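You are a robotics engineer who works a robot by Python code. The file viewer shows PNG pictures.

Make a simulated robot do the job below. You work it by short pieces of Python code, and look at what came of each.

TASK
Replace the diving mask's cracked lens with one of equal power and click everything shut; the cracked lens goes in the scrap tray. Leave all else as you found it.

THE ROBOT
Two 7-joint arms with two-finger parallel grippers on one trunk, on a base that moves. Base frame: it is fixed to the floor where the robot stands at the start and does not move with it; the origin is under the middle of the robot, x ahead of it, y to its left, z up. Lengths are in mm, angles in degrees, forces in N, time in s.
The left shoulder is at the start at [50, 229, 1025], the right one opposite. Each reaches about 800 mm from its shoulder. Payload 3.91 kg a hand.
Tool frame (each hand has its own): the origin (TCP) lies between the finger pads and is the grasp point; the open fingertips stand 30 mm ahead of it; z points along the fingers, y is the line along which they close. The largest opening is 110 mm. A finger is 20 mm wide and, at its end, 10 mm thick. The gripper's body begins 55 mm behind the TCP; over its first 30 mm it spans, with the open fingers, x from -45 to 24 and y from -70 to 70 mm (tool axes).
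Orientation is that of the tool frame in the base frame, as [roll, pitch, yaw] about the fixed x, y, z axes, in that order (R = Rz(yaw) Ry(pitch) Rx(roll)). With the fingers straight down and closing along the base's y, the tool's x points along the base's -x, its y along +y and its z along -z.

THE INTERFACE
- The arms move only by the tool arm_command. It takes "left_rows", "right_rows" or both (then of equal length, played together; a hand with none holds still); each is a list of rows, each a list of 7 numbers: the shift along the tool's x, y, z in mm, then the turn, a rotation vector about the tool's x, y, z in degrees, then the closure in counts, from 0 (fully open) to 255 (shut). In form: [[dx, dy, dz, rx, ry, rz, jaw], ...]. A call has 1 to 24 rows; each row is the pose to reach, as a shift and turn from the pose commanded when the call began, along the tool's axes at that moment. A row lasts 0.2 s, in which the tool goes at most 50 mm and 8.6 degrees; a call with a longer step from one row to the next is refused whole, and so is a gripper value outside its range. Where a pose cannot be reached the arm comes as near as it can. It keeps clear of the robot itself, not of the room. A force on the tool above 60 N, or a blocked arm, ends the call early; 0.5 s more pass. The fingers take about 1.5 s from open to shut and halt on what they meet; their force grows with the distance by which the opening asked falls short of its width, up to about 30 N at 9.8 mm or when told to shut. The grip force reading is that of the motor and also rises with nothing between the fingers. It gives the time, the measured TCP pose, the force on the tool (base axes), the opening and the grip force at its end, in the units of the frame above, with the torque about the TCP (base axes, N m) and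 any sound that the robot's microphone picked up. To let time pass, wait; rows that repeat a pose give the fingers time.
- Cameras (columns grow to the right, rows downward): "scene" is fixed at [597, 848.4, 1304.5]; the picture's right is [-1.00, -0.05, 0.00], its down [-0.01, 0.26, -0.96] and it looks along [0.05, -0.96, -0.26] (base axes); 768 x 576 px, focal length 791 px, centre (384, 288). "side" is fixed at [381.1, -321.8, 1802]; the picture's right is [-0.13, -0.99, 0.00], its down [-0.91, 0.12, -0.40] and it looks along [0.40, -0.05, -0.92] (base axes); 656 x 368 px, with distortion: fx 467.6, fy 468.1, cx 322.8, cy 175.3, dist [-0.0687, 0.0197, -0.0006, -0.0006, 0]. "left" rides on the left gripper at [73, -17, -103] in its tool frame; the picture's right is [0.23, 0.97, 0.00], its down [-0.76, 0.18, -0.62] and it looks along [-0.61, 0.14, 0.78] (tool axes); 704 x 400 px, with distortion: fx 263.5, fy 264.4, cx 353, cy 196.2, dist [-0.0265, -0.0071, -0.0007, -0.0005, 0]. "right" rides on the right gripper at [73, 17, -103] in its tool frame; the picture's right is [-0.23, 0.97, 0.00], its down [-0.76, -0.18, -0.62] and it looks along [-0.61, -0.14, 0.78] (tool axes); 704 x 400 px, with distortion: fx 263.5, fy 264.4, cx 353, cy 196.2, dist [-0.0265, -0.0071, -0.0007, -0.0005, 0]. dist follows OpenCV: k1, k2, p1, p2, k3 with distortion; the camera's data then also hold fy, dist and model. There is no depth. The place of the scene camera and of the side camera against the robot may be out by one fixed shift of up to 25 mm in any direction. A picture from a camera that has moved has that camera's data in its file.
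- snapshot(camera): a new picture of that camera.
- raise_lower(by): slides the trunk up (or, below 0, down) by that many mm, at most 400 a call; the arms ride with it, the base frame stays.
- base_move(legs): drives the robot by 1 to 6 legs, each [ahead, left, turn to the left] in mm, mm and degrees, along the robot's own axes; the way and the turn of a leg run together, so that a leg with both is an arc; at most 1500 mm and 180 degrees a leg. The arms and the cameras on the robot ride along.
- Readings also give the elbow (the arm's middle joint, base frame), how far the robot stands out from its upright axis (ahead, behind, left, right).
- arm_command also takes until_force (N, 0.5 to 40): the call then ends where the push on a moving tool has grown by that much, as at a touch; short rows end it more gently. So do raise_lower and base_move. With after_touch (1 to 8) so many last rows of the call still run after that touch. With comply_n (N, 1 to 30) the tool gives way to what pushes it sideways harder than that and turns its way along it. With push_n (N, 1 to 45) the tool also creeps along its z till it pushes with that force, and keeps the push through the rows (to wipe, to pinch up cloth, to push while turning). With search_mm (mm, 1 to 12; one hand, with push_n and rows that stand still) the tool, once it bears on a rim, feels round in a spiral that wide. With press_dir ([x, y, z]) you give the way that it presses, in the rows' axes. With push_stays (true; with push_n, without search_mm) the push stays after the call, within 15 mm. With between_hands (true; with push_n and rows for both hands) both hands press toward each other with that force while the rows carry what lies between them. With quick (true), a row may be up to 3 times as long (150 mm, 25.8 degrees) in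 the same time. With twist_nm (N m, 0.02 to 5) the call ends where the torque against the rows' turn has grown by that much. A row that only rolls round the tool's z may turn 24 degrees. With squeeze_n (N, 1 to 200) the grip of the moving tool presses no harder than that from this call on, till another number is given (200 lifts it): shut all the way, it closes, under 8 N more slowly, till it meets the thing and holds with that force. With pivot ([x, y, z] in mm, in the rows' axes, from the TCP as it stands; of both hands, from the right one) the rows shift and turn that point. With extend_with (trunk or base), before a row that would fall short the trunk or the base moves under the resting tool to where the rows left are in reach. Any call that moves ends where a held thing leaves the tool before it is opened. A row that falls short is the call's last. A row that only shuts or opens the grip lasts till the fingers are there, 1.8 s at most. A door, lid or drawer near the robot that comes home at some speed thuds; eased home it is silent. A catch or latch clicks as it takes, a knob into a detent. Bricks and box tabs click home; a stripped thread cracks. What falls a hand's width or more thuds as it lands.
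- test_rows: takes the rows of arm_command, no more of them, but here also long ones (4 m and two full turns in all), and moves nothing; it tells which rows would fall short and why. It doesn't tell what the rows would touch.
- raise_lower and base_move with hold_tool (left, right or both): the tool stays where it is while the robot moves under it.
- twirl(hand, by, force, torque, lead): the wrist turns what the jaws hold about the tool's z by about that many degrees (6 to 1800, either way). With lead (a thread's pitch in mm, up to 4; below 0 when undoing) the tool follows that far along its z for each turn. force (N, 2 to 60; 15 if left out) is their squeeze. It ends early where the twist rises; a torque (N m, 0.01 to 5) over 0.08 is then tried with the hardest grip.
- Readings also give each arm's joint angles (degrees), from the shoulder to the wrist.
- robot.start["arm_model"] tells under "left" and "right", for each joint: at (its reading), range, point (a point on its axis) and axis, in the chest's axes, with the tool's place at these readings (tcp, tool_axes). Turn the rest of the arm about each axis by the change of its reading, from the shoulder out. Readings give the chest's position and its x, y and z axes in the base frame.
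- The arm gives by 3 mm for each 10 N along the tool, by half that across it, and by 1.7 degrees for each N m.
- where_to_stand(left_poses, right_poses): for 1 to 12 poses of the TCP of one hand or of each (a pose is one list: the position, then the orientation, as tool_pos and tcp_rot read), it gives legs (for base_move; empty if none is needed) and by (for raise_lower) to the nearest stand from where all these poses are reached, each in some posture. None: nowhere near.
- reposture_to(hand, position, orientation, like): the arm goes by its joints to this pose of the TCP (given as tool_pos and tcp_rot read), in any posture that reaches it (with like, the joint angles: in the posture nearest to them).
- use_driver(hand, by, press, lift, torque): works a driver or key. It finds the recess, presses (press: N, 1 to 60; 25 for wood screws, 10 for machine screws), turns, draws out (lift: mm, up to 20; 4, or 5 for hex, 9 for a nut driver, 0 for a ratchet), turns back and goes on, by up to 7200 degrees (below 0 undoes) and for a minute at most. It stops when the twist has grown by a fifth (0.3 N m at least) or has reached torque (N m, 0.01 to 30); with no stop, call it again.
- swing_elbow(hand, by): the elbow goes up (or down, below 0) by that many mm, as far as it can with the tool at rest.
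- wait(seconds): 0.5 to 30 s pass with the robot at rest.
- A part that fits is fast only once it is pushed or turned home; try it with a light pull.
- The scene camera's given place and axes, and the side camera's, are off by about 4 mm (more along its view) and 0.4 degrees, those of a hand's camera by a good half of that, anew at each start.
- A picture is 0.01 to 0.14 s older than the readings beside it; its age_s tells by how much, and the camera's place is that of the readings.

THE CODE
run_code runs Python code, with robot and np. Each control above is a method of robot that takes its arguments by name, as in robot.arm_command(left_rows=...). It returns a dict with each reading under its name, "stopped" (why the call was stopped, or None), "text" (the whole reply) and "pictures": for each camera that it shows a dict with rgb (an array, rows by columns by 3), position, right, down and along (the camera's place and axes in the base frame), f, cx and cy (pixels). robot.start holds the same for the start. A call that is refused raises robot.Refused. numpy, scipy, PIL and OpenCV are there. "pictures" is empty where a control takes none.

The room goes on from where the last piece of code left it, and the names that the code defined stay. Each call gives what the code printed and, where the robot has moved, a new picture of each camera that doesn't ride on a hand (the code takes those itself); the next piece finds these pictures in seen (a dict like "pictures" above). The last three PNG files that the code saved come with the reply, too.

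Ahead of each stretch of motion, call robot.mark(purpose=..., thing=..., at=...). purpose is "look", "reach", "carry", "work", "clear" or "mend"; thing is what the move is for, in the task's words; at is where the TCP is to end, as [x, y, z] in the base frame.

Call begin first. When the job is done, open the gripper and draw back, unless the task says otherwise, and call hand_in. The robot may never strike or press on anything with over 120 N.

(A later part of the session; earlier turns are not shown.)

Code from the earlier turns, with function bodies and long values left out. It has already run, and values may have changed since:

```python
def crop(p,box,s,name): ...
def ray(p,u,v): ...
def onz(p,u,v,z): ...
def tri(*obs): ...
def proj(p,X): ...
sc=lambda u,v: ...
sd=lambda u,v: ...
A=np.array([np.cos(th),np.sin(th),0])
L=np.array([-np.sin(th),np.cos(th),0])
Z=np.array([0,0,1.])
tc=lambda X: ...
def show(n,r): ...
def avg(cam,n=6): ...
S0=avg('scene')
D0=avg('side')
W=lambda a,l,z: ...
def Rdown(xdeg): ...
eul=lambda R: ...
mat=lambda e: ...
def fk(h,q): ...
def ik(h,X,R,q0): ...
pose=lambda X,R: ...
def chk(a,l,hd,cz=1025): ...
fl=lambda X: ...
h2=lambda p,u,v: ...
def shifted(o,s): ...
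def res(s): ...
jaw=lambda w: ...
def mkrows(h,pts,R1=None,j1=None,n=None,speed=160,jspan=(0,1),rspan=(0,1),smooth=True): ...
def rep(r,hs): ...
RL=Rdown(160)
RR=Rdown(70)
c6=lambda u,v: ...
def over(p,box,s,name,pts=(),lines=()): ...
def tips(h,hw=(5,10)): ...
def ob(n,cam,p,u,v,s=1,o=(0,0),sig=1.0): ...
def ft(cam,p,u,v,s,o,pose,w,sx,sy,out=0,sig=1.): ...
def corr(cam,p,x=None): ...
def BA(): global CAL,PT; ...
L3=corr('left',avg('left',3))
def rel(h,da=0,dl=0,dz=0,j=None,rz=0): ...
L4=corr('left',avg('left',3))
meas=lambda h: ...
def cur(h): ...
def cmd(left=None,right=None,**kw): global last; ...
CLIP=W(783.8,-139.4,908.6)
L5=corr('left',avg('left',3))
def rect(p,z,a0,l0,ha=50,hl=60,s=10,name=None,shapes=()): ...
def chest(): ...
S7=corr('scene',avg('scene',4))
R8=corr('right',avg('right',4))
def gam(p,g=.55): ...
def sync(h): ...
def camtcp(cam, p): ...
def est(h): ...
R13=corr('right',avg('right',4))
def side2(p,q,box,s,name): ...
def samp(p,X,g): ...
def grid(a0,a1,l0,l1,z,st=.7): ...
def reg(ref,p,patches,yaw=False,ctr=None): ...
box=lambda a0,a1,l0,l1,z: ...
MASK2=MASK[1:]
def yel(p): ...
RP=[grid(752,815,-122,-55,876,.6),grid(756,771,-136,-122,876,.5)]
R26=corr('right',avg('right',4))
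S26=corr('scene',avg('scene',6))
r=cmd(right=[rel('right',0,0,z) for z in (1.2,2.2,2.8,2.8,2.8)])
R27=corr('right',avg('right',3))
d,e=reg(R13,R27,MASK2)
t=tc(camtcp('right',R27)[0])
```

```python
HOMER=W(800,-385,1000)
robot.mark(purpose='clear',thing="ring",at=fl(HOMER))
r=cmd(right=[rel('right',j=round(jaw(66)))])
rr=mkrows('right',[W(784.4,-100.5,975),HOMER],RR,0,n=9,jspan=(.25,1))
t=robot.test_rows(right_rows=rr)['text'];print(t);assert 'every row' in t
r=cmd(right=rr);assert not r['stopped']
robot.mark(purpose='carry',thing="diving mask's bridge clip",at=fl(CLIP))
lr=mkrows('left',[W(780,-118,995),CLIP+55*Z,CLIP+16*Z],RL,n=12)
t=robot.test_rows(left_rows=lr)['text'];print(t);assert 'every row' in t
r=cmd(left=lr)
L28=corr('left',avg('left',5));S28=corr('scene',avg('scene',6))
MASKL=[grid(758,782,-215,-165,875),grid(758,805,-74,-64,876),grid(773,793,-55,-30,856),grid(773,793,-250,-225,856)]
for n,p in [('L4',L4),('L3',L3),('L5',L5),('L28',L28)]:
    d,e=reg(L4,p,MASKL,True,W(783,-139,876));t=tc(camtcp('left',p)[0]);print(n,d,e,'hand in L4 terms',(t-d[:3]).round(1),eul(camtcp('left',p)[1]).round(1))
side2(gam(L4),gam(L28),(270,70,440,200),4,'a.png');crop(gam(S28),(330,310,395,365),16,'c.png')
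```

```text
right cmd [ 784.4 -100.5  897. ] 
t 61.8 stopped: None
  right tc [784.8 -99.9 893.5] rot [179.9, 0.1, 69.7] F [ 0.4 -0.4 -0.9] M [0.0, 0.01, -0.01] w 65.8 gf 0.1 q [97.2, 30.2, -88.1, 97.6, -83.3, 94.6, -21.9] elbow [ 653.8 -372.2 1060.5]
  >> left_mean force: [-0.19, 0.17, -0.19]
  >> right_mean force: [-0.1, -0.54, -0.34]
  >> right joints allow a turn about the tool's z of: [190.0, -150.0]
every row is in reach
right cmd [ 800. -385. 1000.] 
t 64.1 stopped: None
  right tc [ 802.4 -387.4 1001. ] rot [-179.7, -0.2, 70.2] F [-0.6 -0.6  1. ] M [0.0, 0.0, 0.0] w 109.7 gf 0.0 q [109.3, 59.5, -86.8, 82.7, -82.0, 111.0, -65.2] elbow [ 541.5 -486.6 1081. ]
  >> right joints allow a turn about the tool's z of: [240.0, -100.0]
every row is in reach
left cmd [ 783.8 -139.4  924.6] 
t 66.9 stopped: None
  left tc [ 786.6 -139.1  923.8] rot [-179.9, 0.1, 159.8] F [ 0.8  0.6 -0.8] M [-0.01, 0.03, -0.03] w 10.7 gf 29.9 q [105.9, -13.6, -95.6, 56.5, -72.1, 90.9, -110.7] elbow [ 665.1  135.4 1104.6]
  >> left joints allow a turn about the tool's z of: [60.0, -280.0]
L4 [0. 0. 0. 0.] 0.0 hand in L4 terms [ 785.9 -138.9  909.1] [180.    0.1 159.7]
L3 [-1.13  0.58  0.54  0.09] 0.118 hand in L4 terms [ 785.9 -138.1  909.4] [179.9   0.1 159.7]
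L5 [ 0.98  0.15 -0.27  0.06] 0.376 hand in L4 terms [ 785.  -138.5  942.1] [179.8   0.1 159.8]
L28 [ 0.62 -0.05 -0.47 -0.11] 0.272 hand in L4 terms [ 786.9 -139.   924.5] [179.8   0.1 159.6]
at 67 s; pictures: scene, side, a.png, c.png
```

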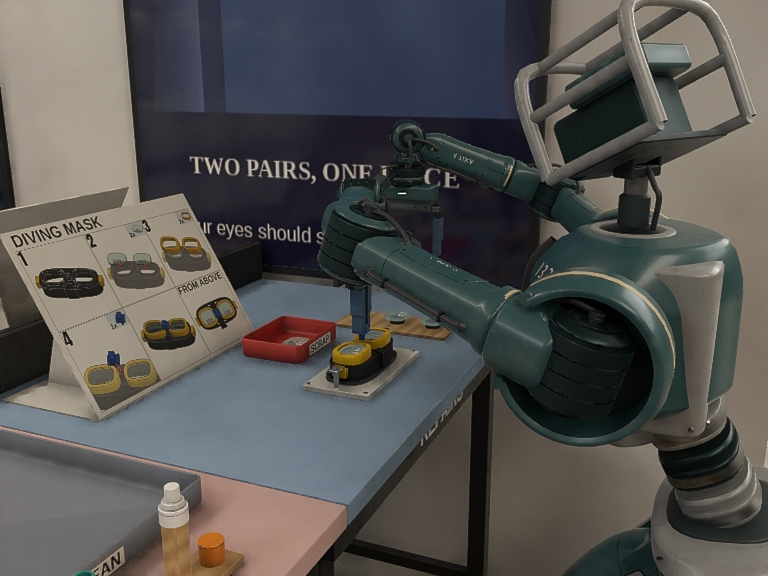

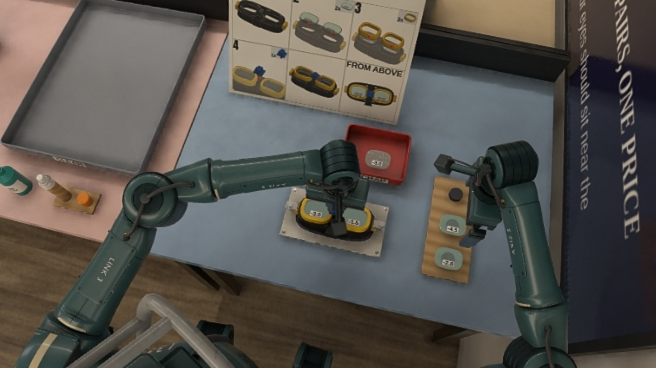

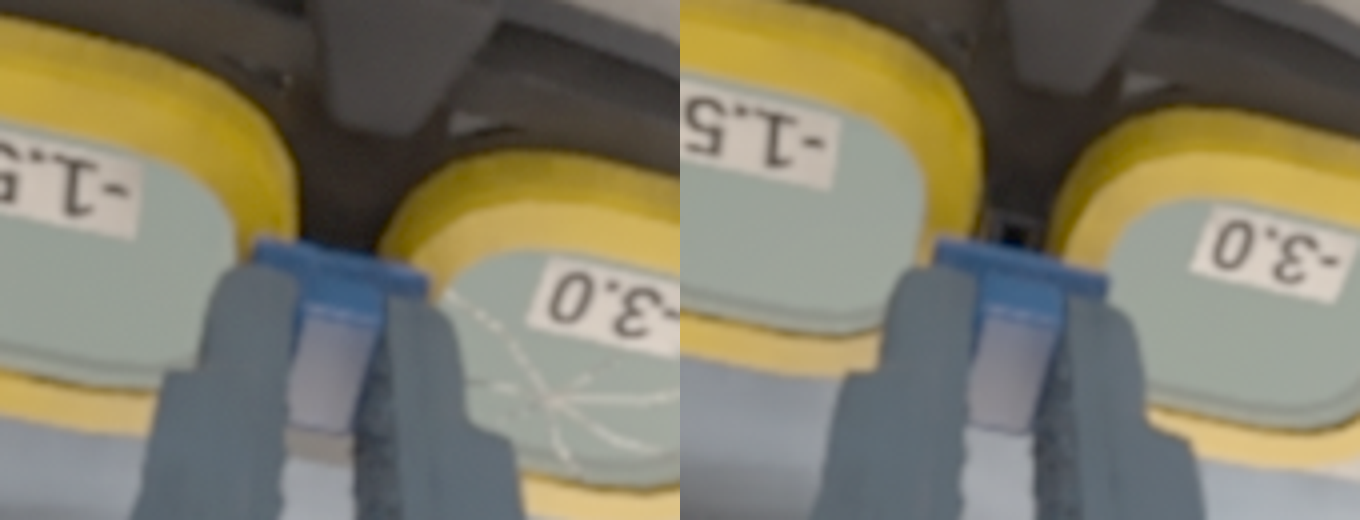

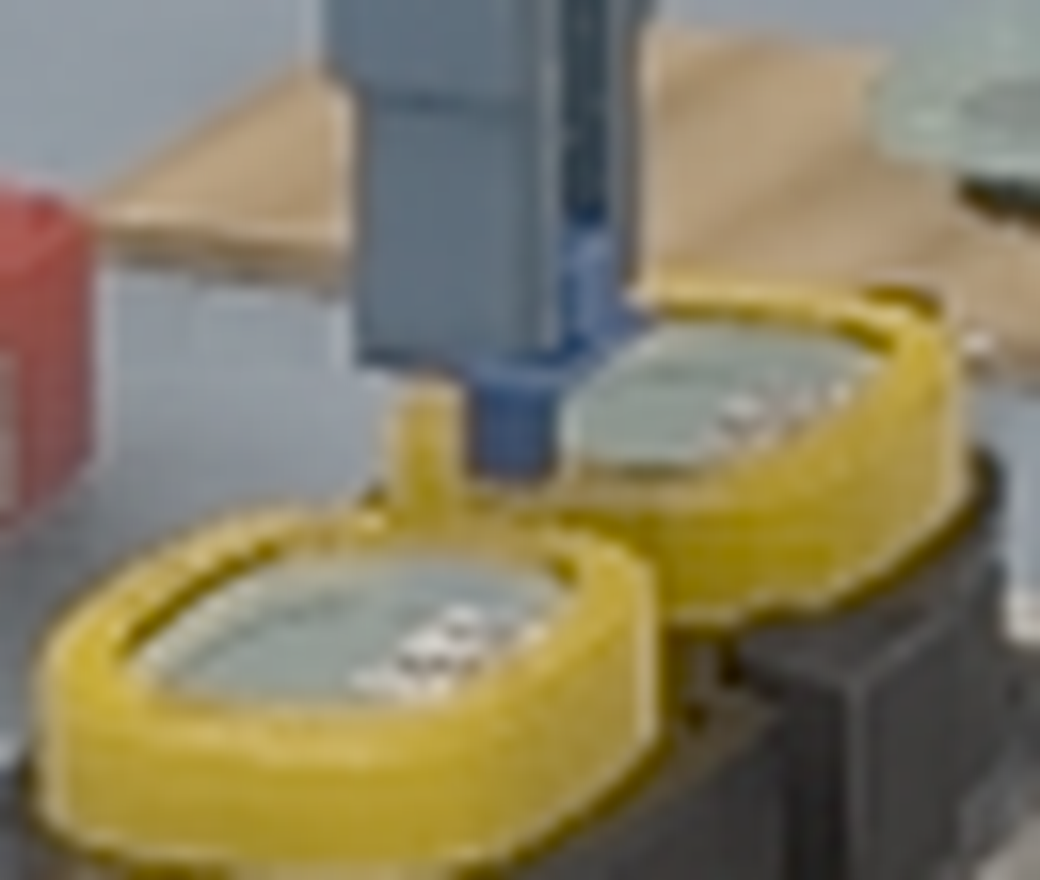

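```python
r=cmd(left=[rel('left',-.9,.1,-z) for z in (1.5,3.5,5.5,7.3,9,10.5,12,12,12)],until_force=14)
def chkL():
    p=corr('left',avg('left',4))
    d,e=reg(L4,p,MASKL,True,W(783,-139,876));t=tc(camtcp('left',p)[0]);print(d,e,'hand in L4 terms',(t-d[:3]).round(1),'(home 785.9 -138.9 909.1)')
    side2(gam(L4),gam(p),(290,90,420,200),6,'a.png');return p
L29=chkL()
```

```text
left cmd [ 782.9 -139.3  912.6] 
t 68.9 stopped: None
  left tc [ 785.1 -138.7  913.3] rot [-179.8, 0.2, 159.8] F [ 1.2 -3.1  0.7] M [-0.15, 0.0, -0.02] w 10.7 gf 29.9 q [105.0, -12.9, -96.1, 58.3, -72.7, 89.4, -109.8] elbow [ 662.8  137.1 1098.6]
  >> left_mean force: [-0.18, -2.3, 2.09]
  >> right_mean force: [0.22, -0.2, -0.36]
  >> left joints allow a turn about the tool's z of: [60.0, -290.0]
[-0.44  0.96  0.74 -0.09] 0.148 hand in L4 terms [ 785.4 -138.4  913.2] (home 785.9 -138.9 909.1)
at 69 s; pictures: scene, side, a.png
```

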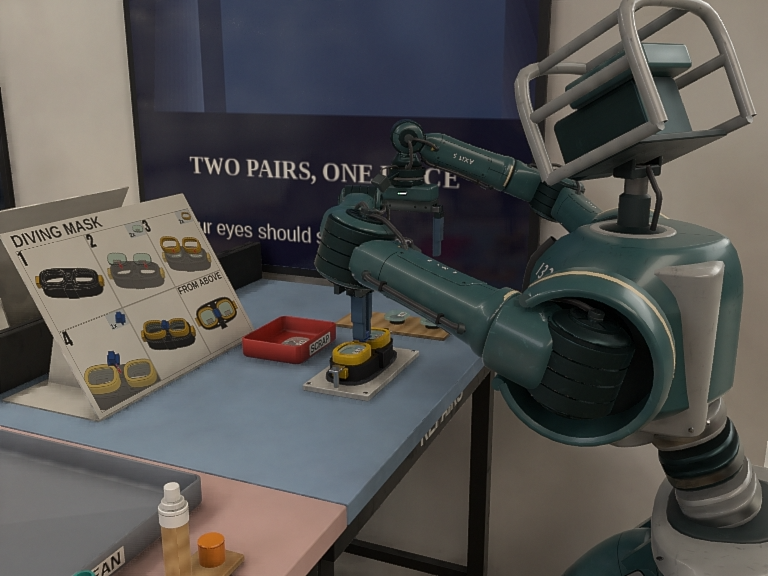

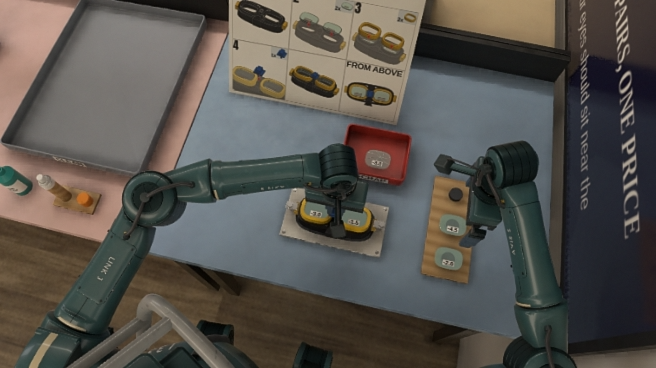

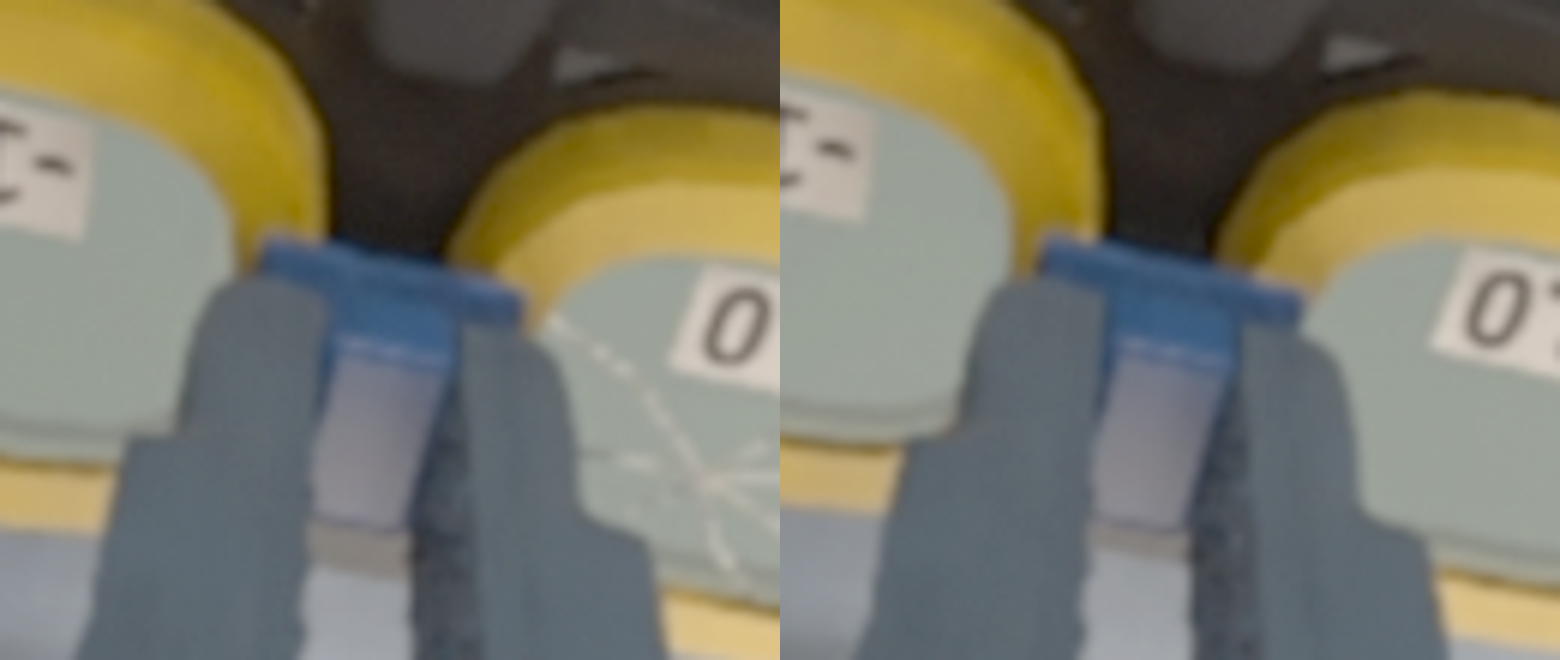

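```python
robot.mark(purpose='work',thing="diving mask's bridge clip",at=fl(CLIP))
r=cmd(left=[rel('left',.3,-.5,-z) for z in (1.4,2.8,4.2,5.6,7,8.3,8.3,8.3)],until_force=30)
L30=chkL()
```

```text
left cmd [ 783.2 -139.8  904.3] 
t 70.7 stopped: None
  left tc [ 784.9 -141.4  909.1] rot [-179.8, 0.3, 159.8] F [ 1.4 -3.1 12.8] M [0.01, 0.04, -0.01] w 10.7 gf 29.6 q [104.5, -13.1, -96.4, 58.1, -73.1, 89.1, -109.8] elbow [ 667.4  139.3 1097.8]
  >> left_mean force: [0.66, -3.46, 12.89]
  >> right_mean force: [0.23, 0.05, -0.03]
  >> left joints allow a turn about the tool's z of: [60.0, -290.0]
  >> heard: snap
[ 0.45  0.58  1.21 -0.  ] 0.099 hand in L4 terms [ 785.8 -138.8  909.1] (home 785.9 -138.9 909.1)
at 71 s; pictures: scene, side, a.png
```

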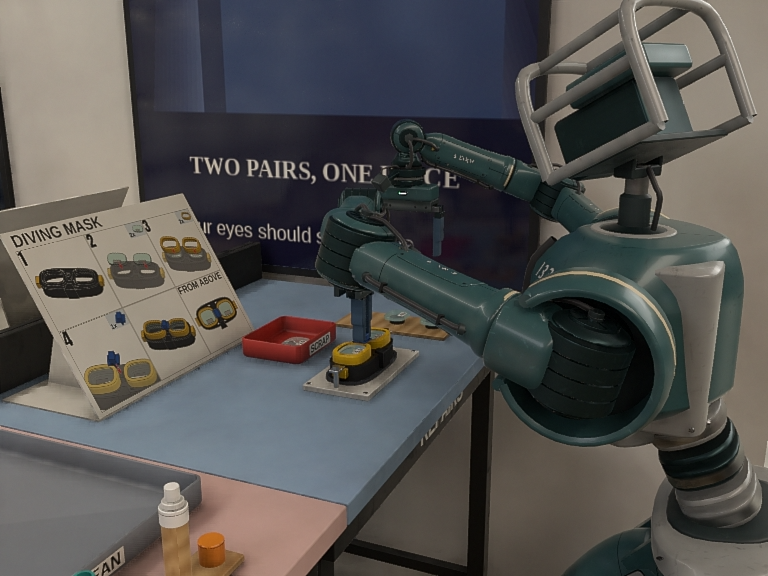

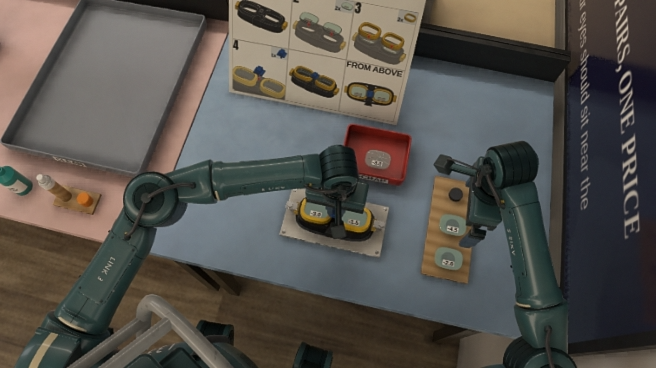

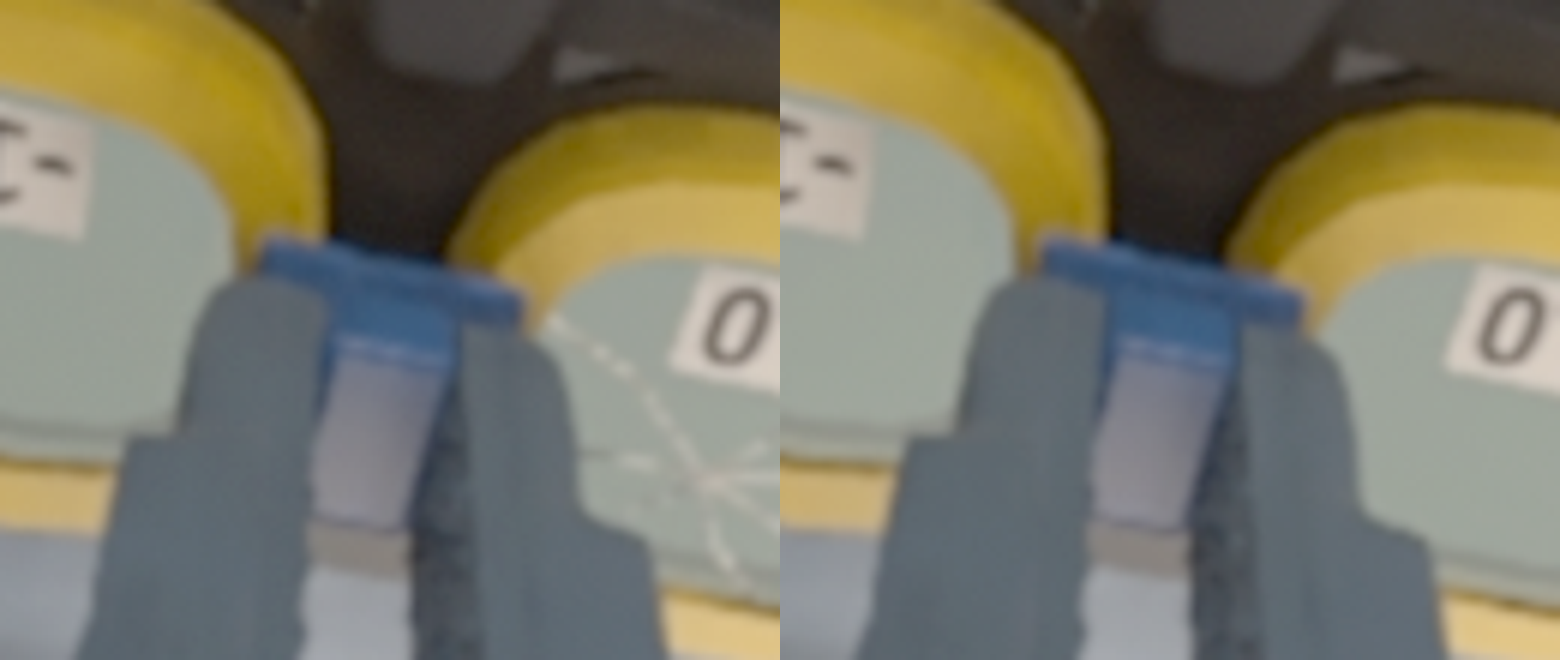

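```python
r=cmd(left=[rel('left',.2,-.3,z) for z in (2.5,4.5,5.8,6.6,6.6,6.6)])
L31=chkL()
```

```text
left cmd [ 783.4 -140.1  910.9] 
t 72.0 stopped: None
  left tc [ 784.9 -141.5  909.1] rot [-179.9, 0.2, 159.7] F [ 2.  -2.9 -1.2] M [-0.09, 0.0, 0.03] w 10.7 gf 30.0 q [104.6, -13.1, -96.4, 58.2, -73.0, 89.3, -109.8] elbow [ 667.4  139.3 1097.8]
  >> left_mean force: [0.31, -2.89, -1.56]
  >> right_mean force: [0.01, -0.16, 0.04]
  >> left joints allow a turn about the tool's z of: [60.0, -290.0]
[ 0.43  0.54  1.23 -0.  ] 0.066 hand in L4 terms [ 785.9 -138.8  909.1] (home 785.9 -138.9 909.1)
at 72 s; pictures: scene, side, a.png
```

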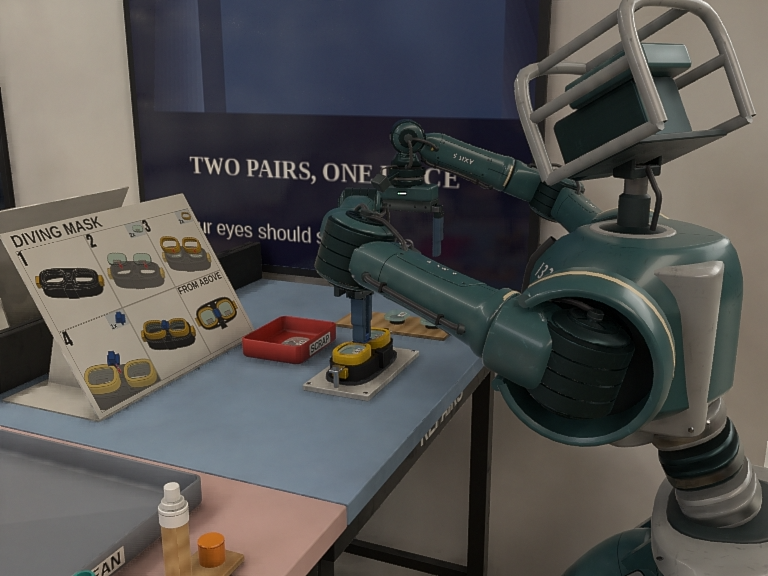

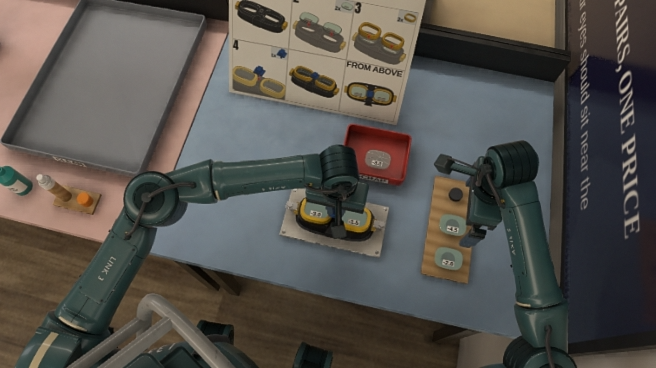

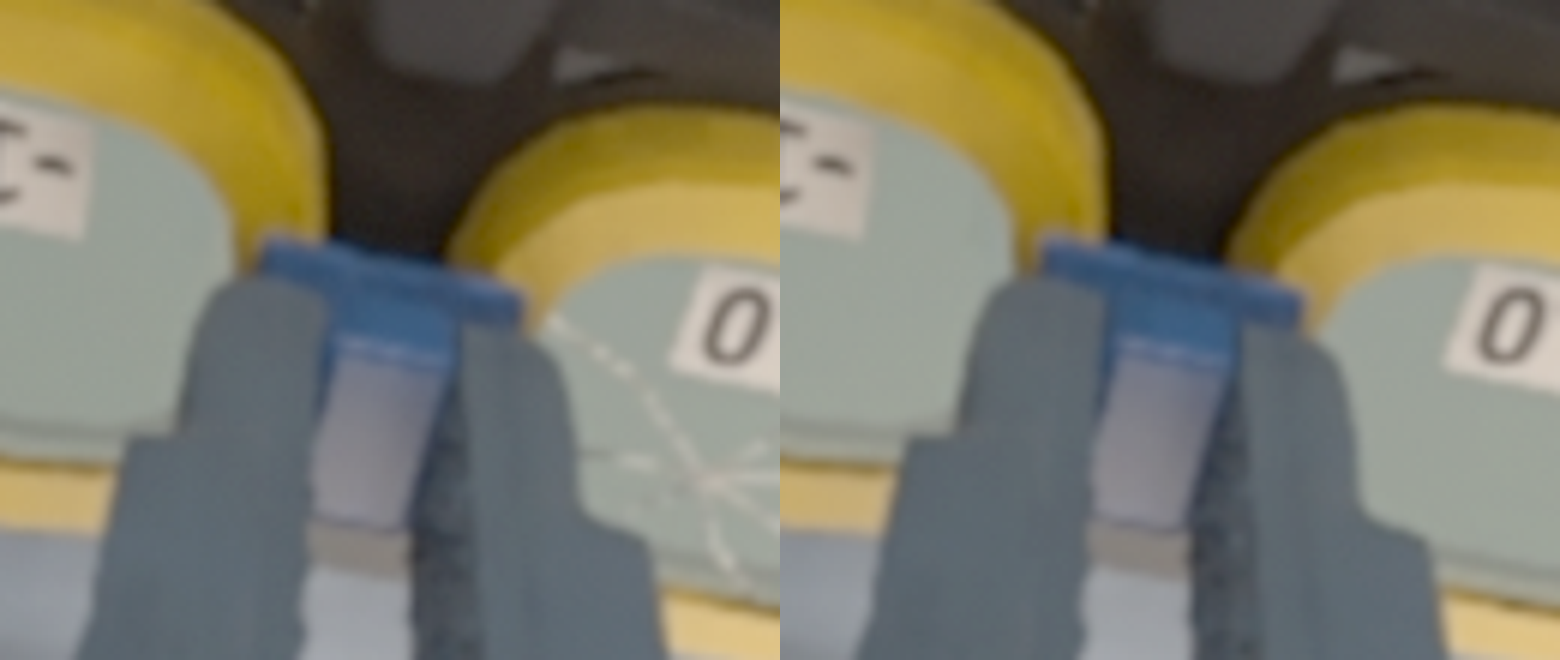

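```python
HOMEL=W(690,30,1040)
robot.mark(purpose='clear',thing="diving mask's bridge clip",at=fl(HOMEL))
r=cmd(left=[rel('left',j=round(jaw(26)))])
r=cmd(left=mkrows('left',[W(783.4,-140.1,985),HOMEL],RL,0,n=9,jspan=(.1,1)))
Lf=corr('left',avg('left',4));Sf=avg('scene',6);Df=avg('side',6)
crop(np.ascontiguousarray(Lf['rgb'][::-1,::-1]),(354,150,704,400),4,'a.png')
side2(S0,Sf,(235,295,465,405),4,'b.png');side2(D0,Df,(270,115,490,290),4,'c.png')
```

```text
left cmd [ 783.4 -140.1  910.9] 
t 72.6 stopped: None
  left tc [ 783.6 -137.5  909.5] rot [-179.9, 0.2, 159.8] F [-0.1 -0.4  0.3] M [-0.01, -0.01, -0.01] w 25.9 gf 0.1 q [104.6, -12.9, -96.3, 58.4, -73.0, 89.3, -109.7] elbow [ 665.9  138.8 1097.8]
  >> left_mean force: [0.53, -1.33, -0.31]
  >> right_mean force: [-0.1, -0.01, 0.23]
  >> left joints allow a turn about the tool's z of: [60.0, -290.0]
left cmd [ 690.   30. 1040.] 
t 74.9 stopped: None
  left tc [ 692.1   33.4 1039.1] rot [-179.8, 0.3, 159.7] F [-0.8 -0.7 -0.9] M [0.03, 0.03, 0.0] w 110.0 gf 0.1 q [119.8, 21.7, -86.2, 100.3, -60.1, 98.7, -98.4] elbow [ 632.9  325.2 1171.8]
  >> left joints allow a turn about the tool's z of: [80.0, -310.0]
at 75 s; pictures: scene, side, a.png, b.png, c.png
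```

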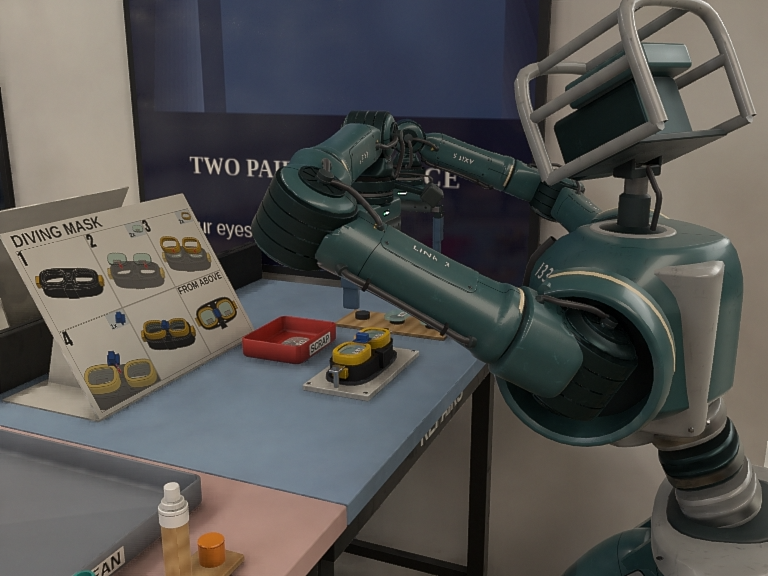

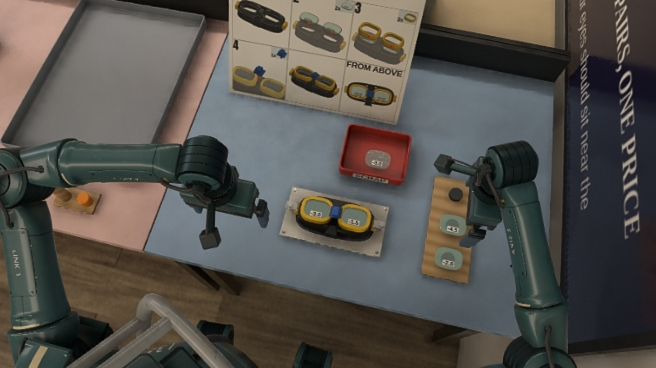

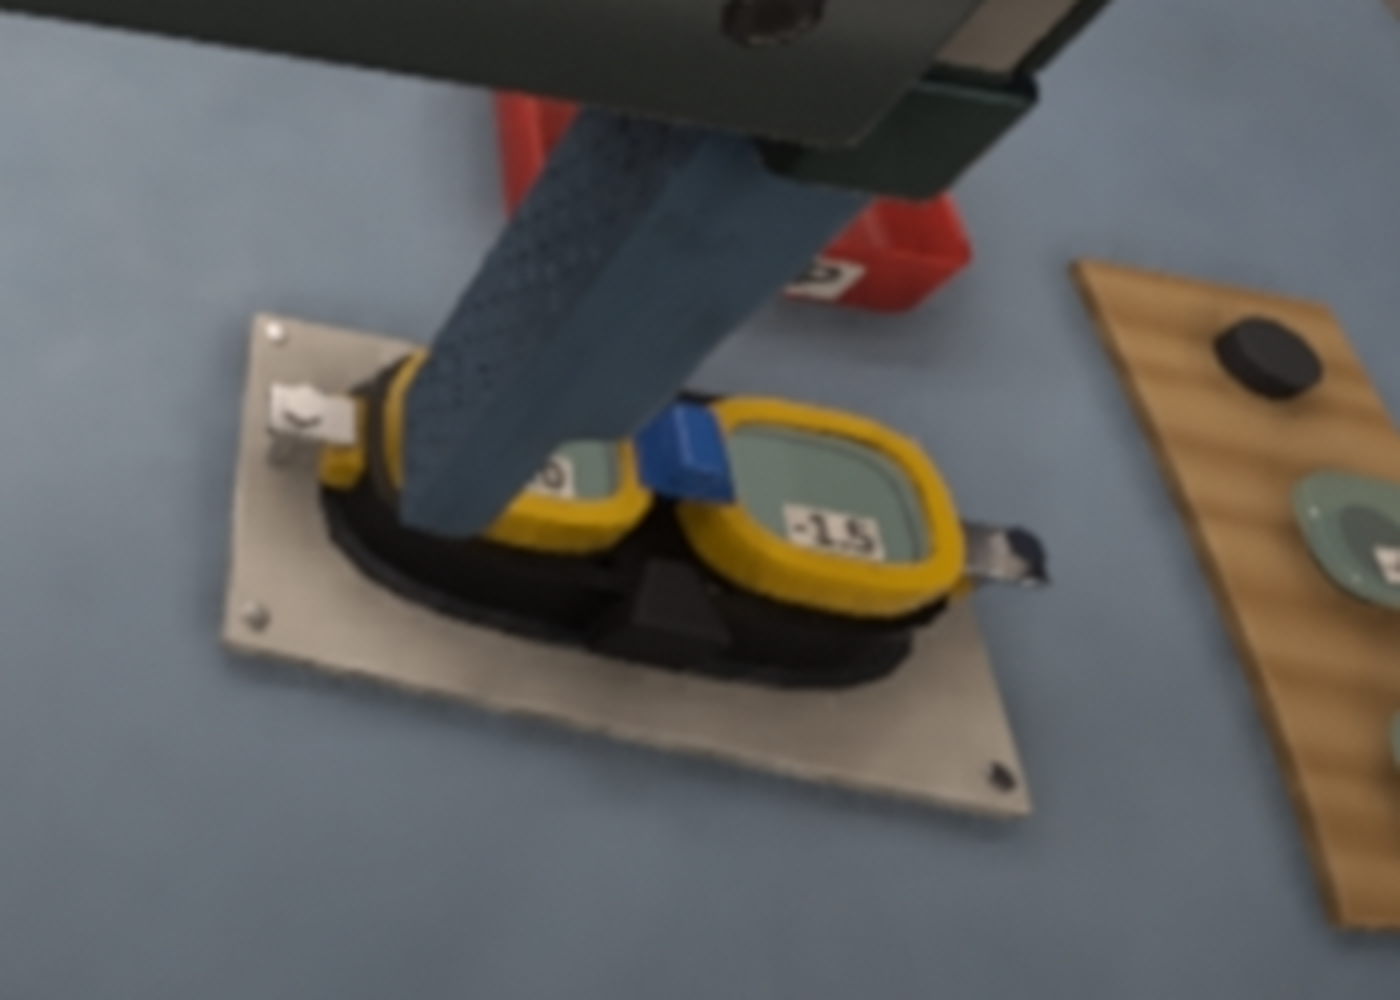

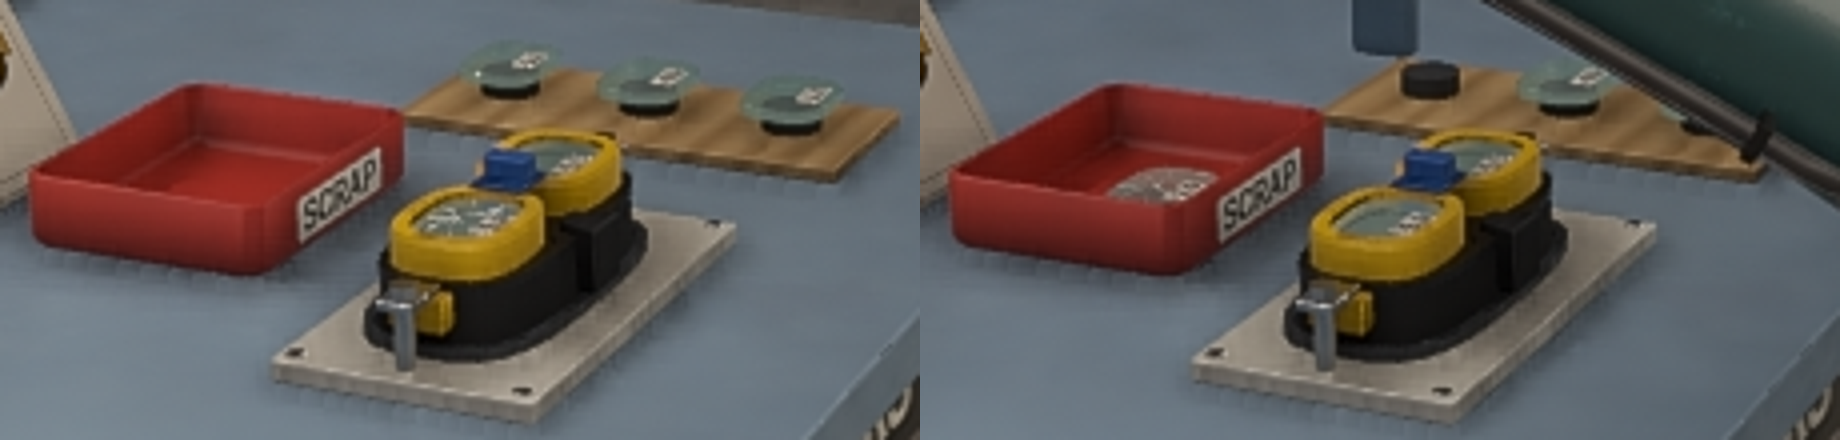

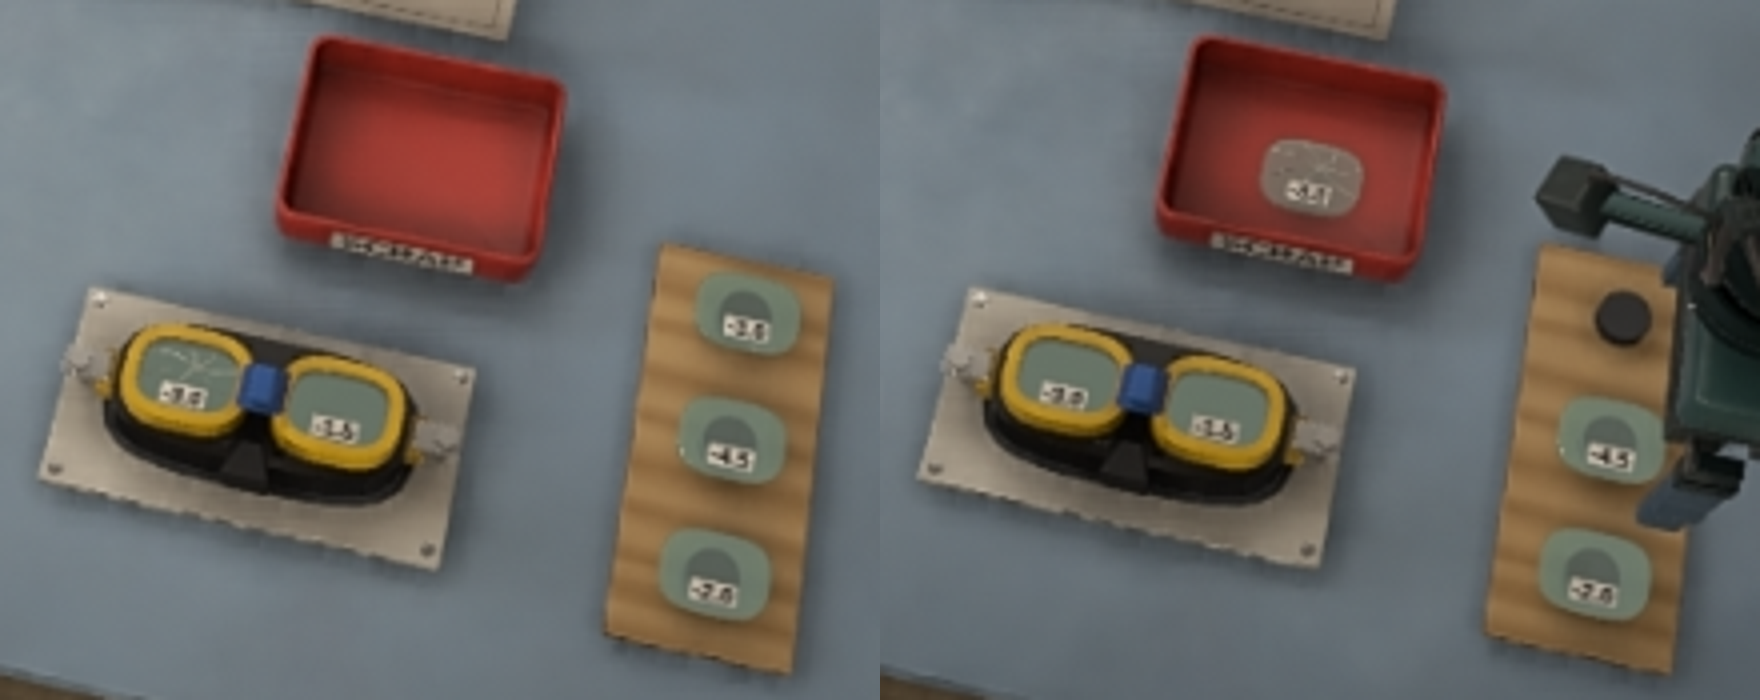

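Request:
hand_in()

```text
Handed in.
```

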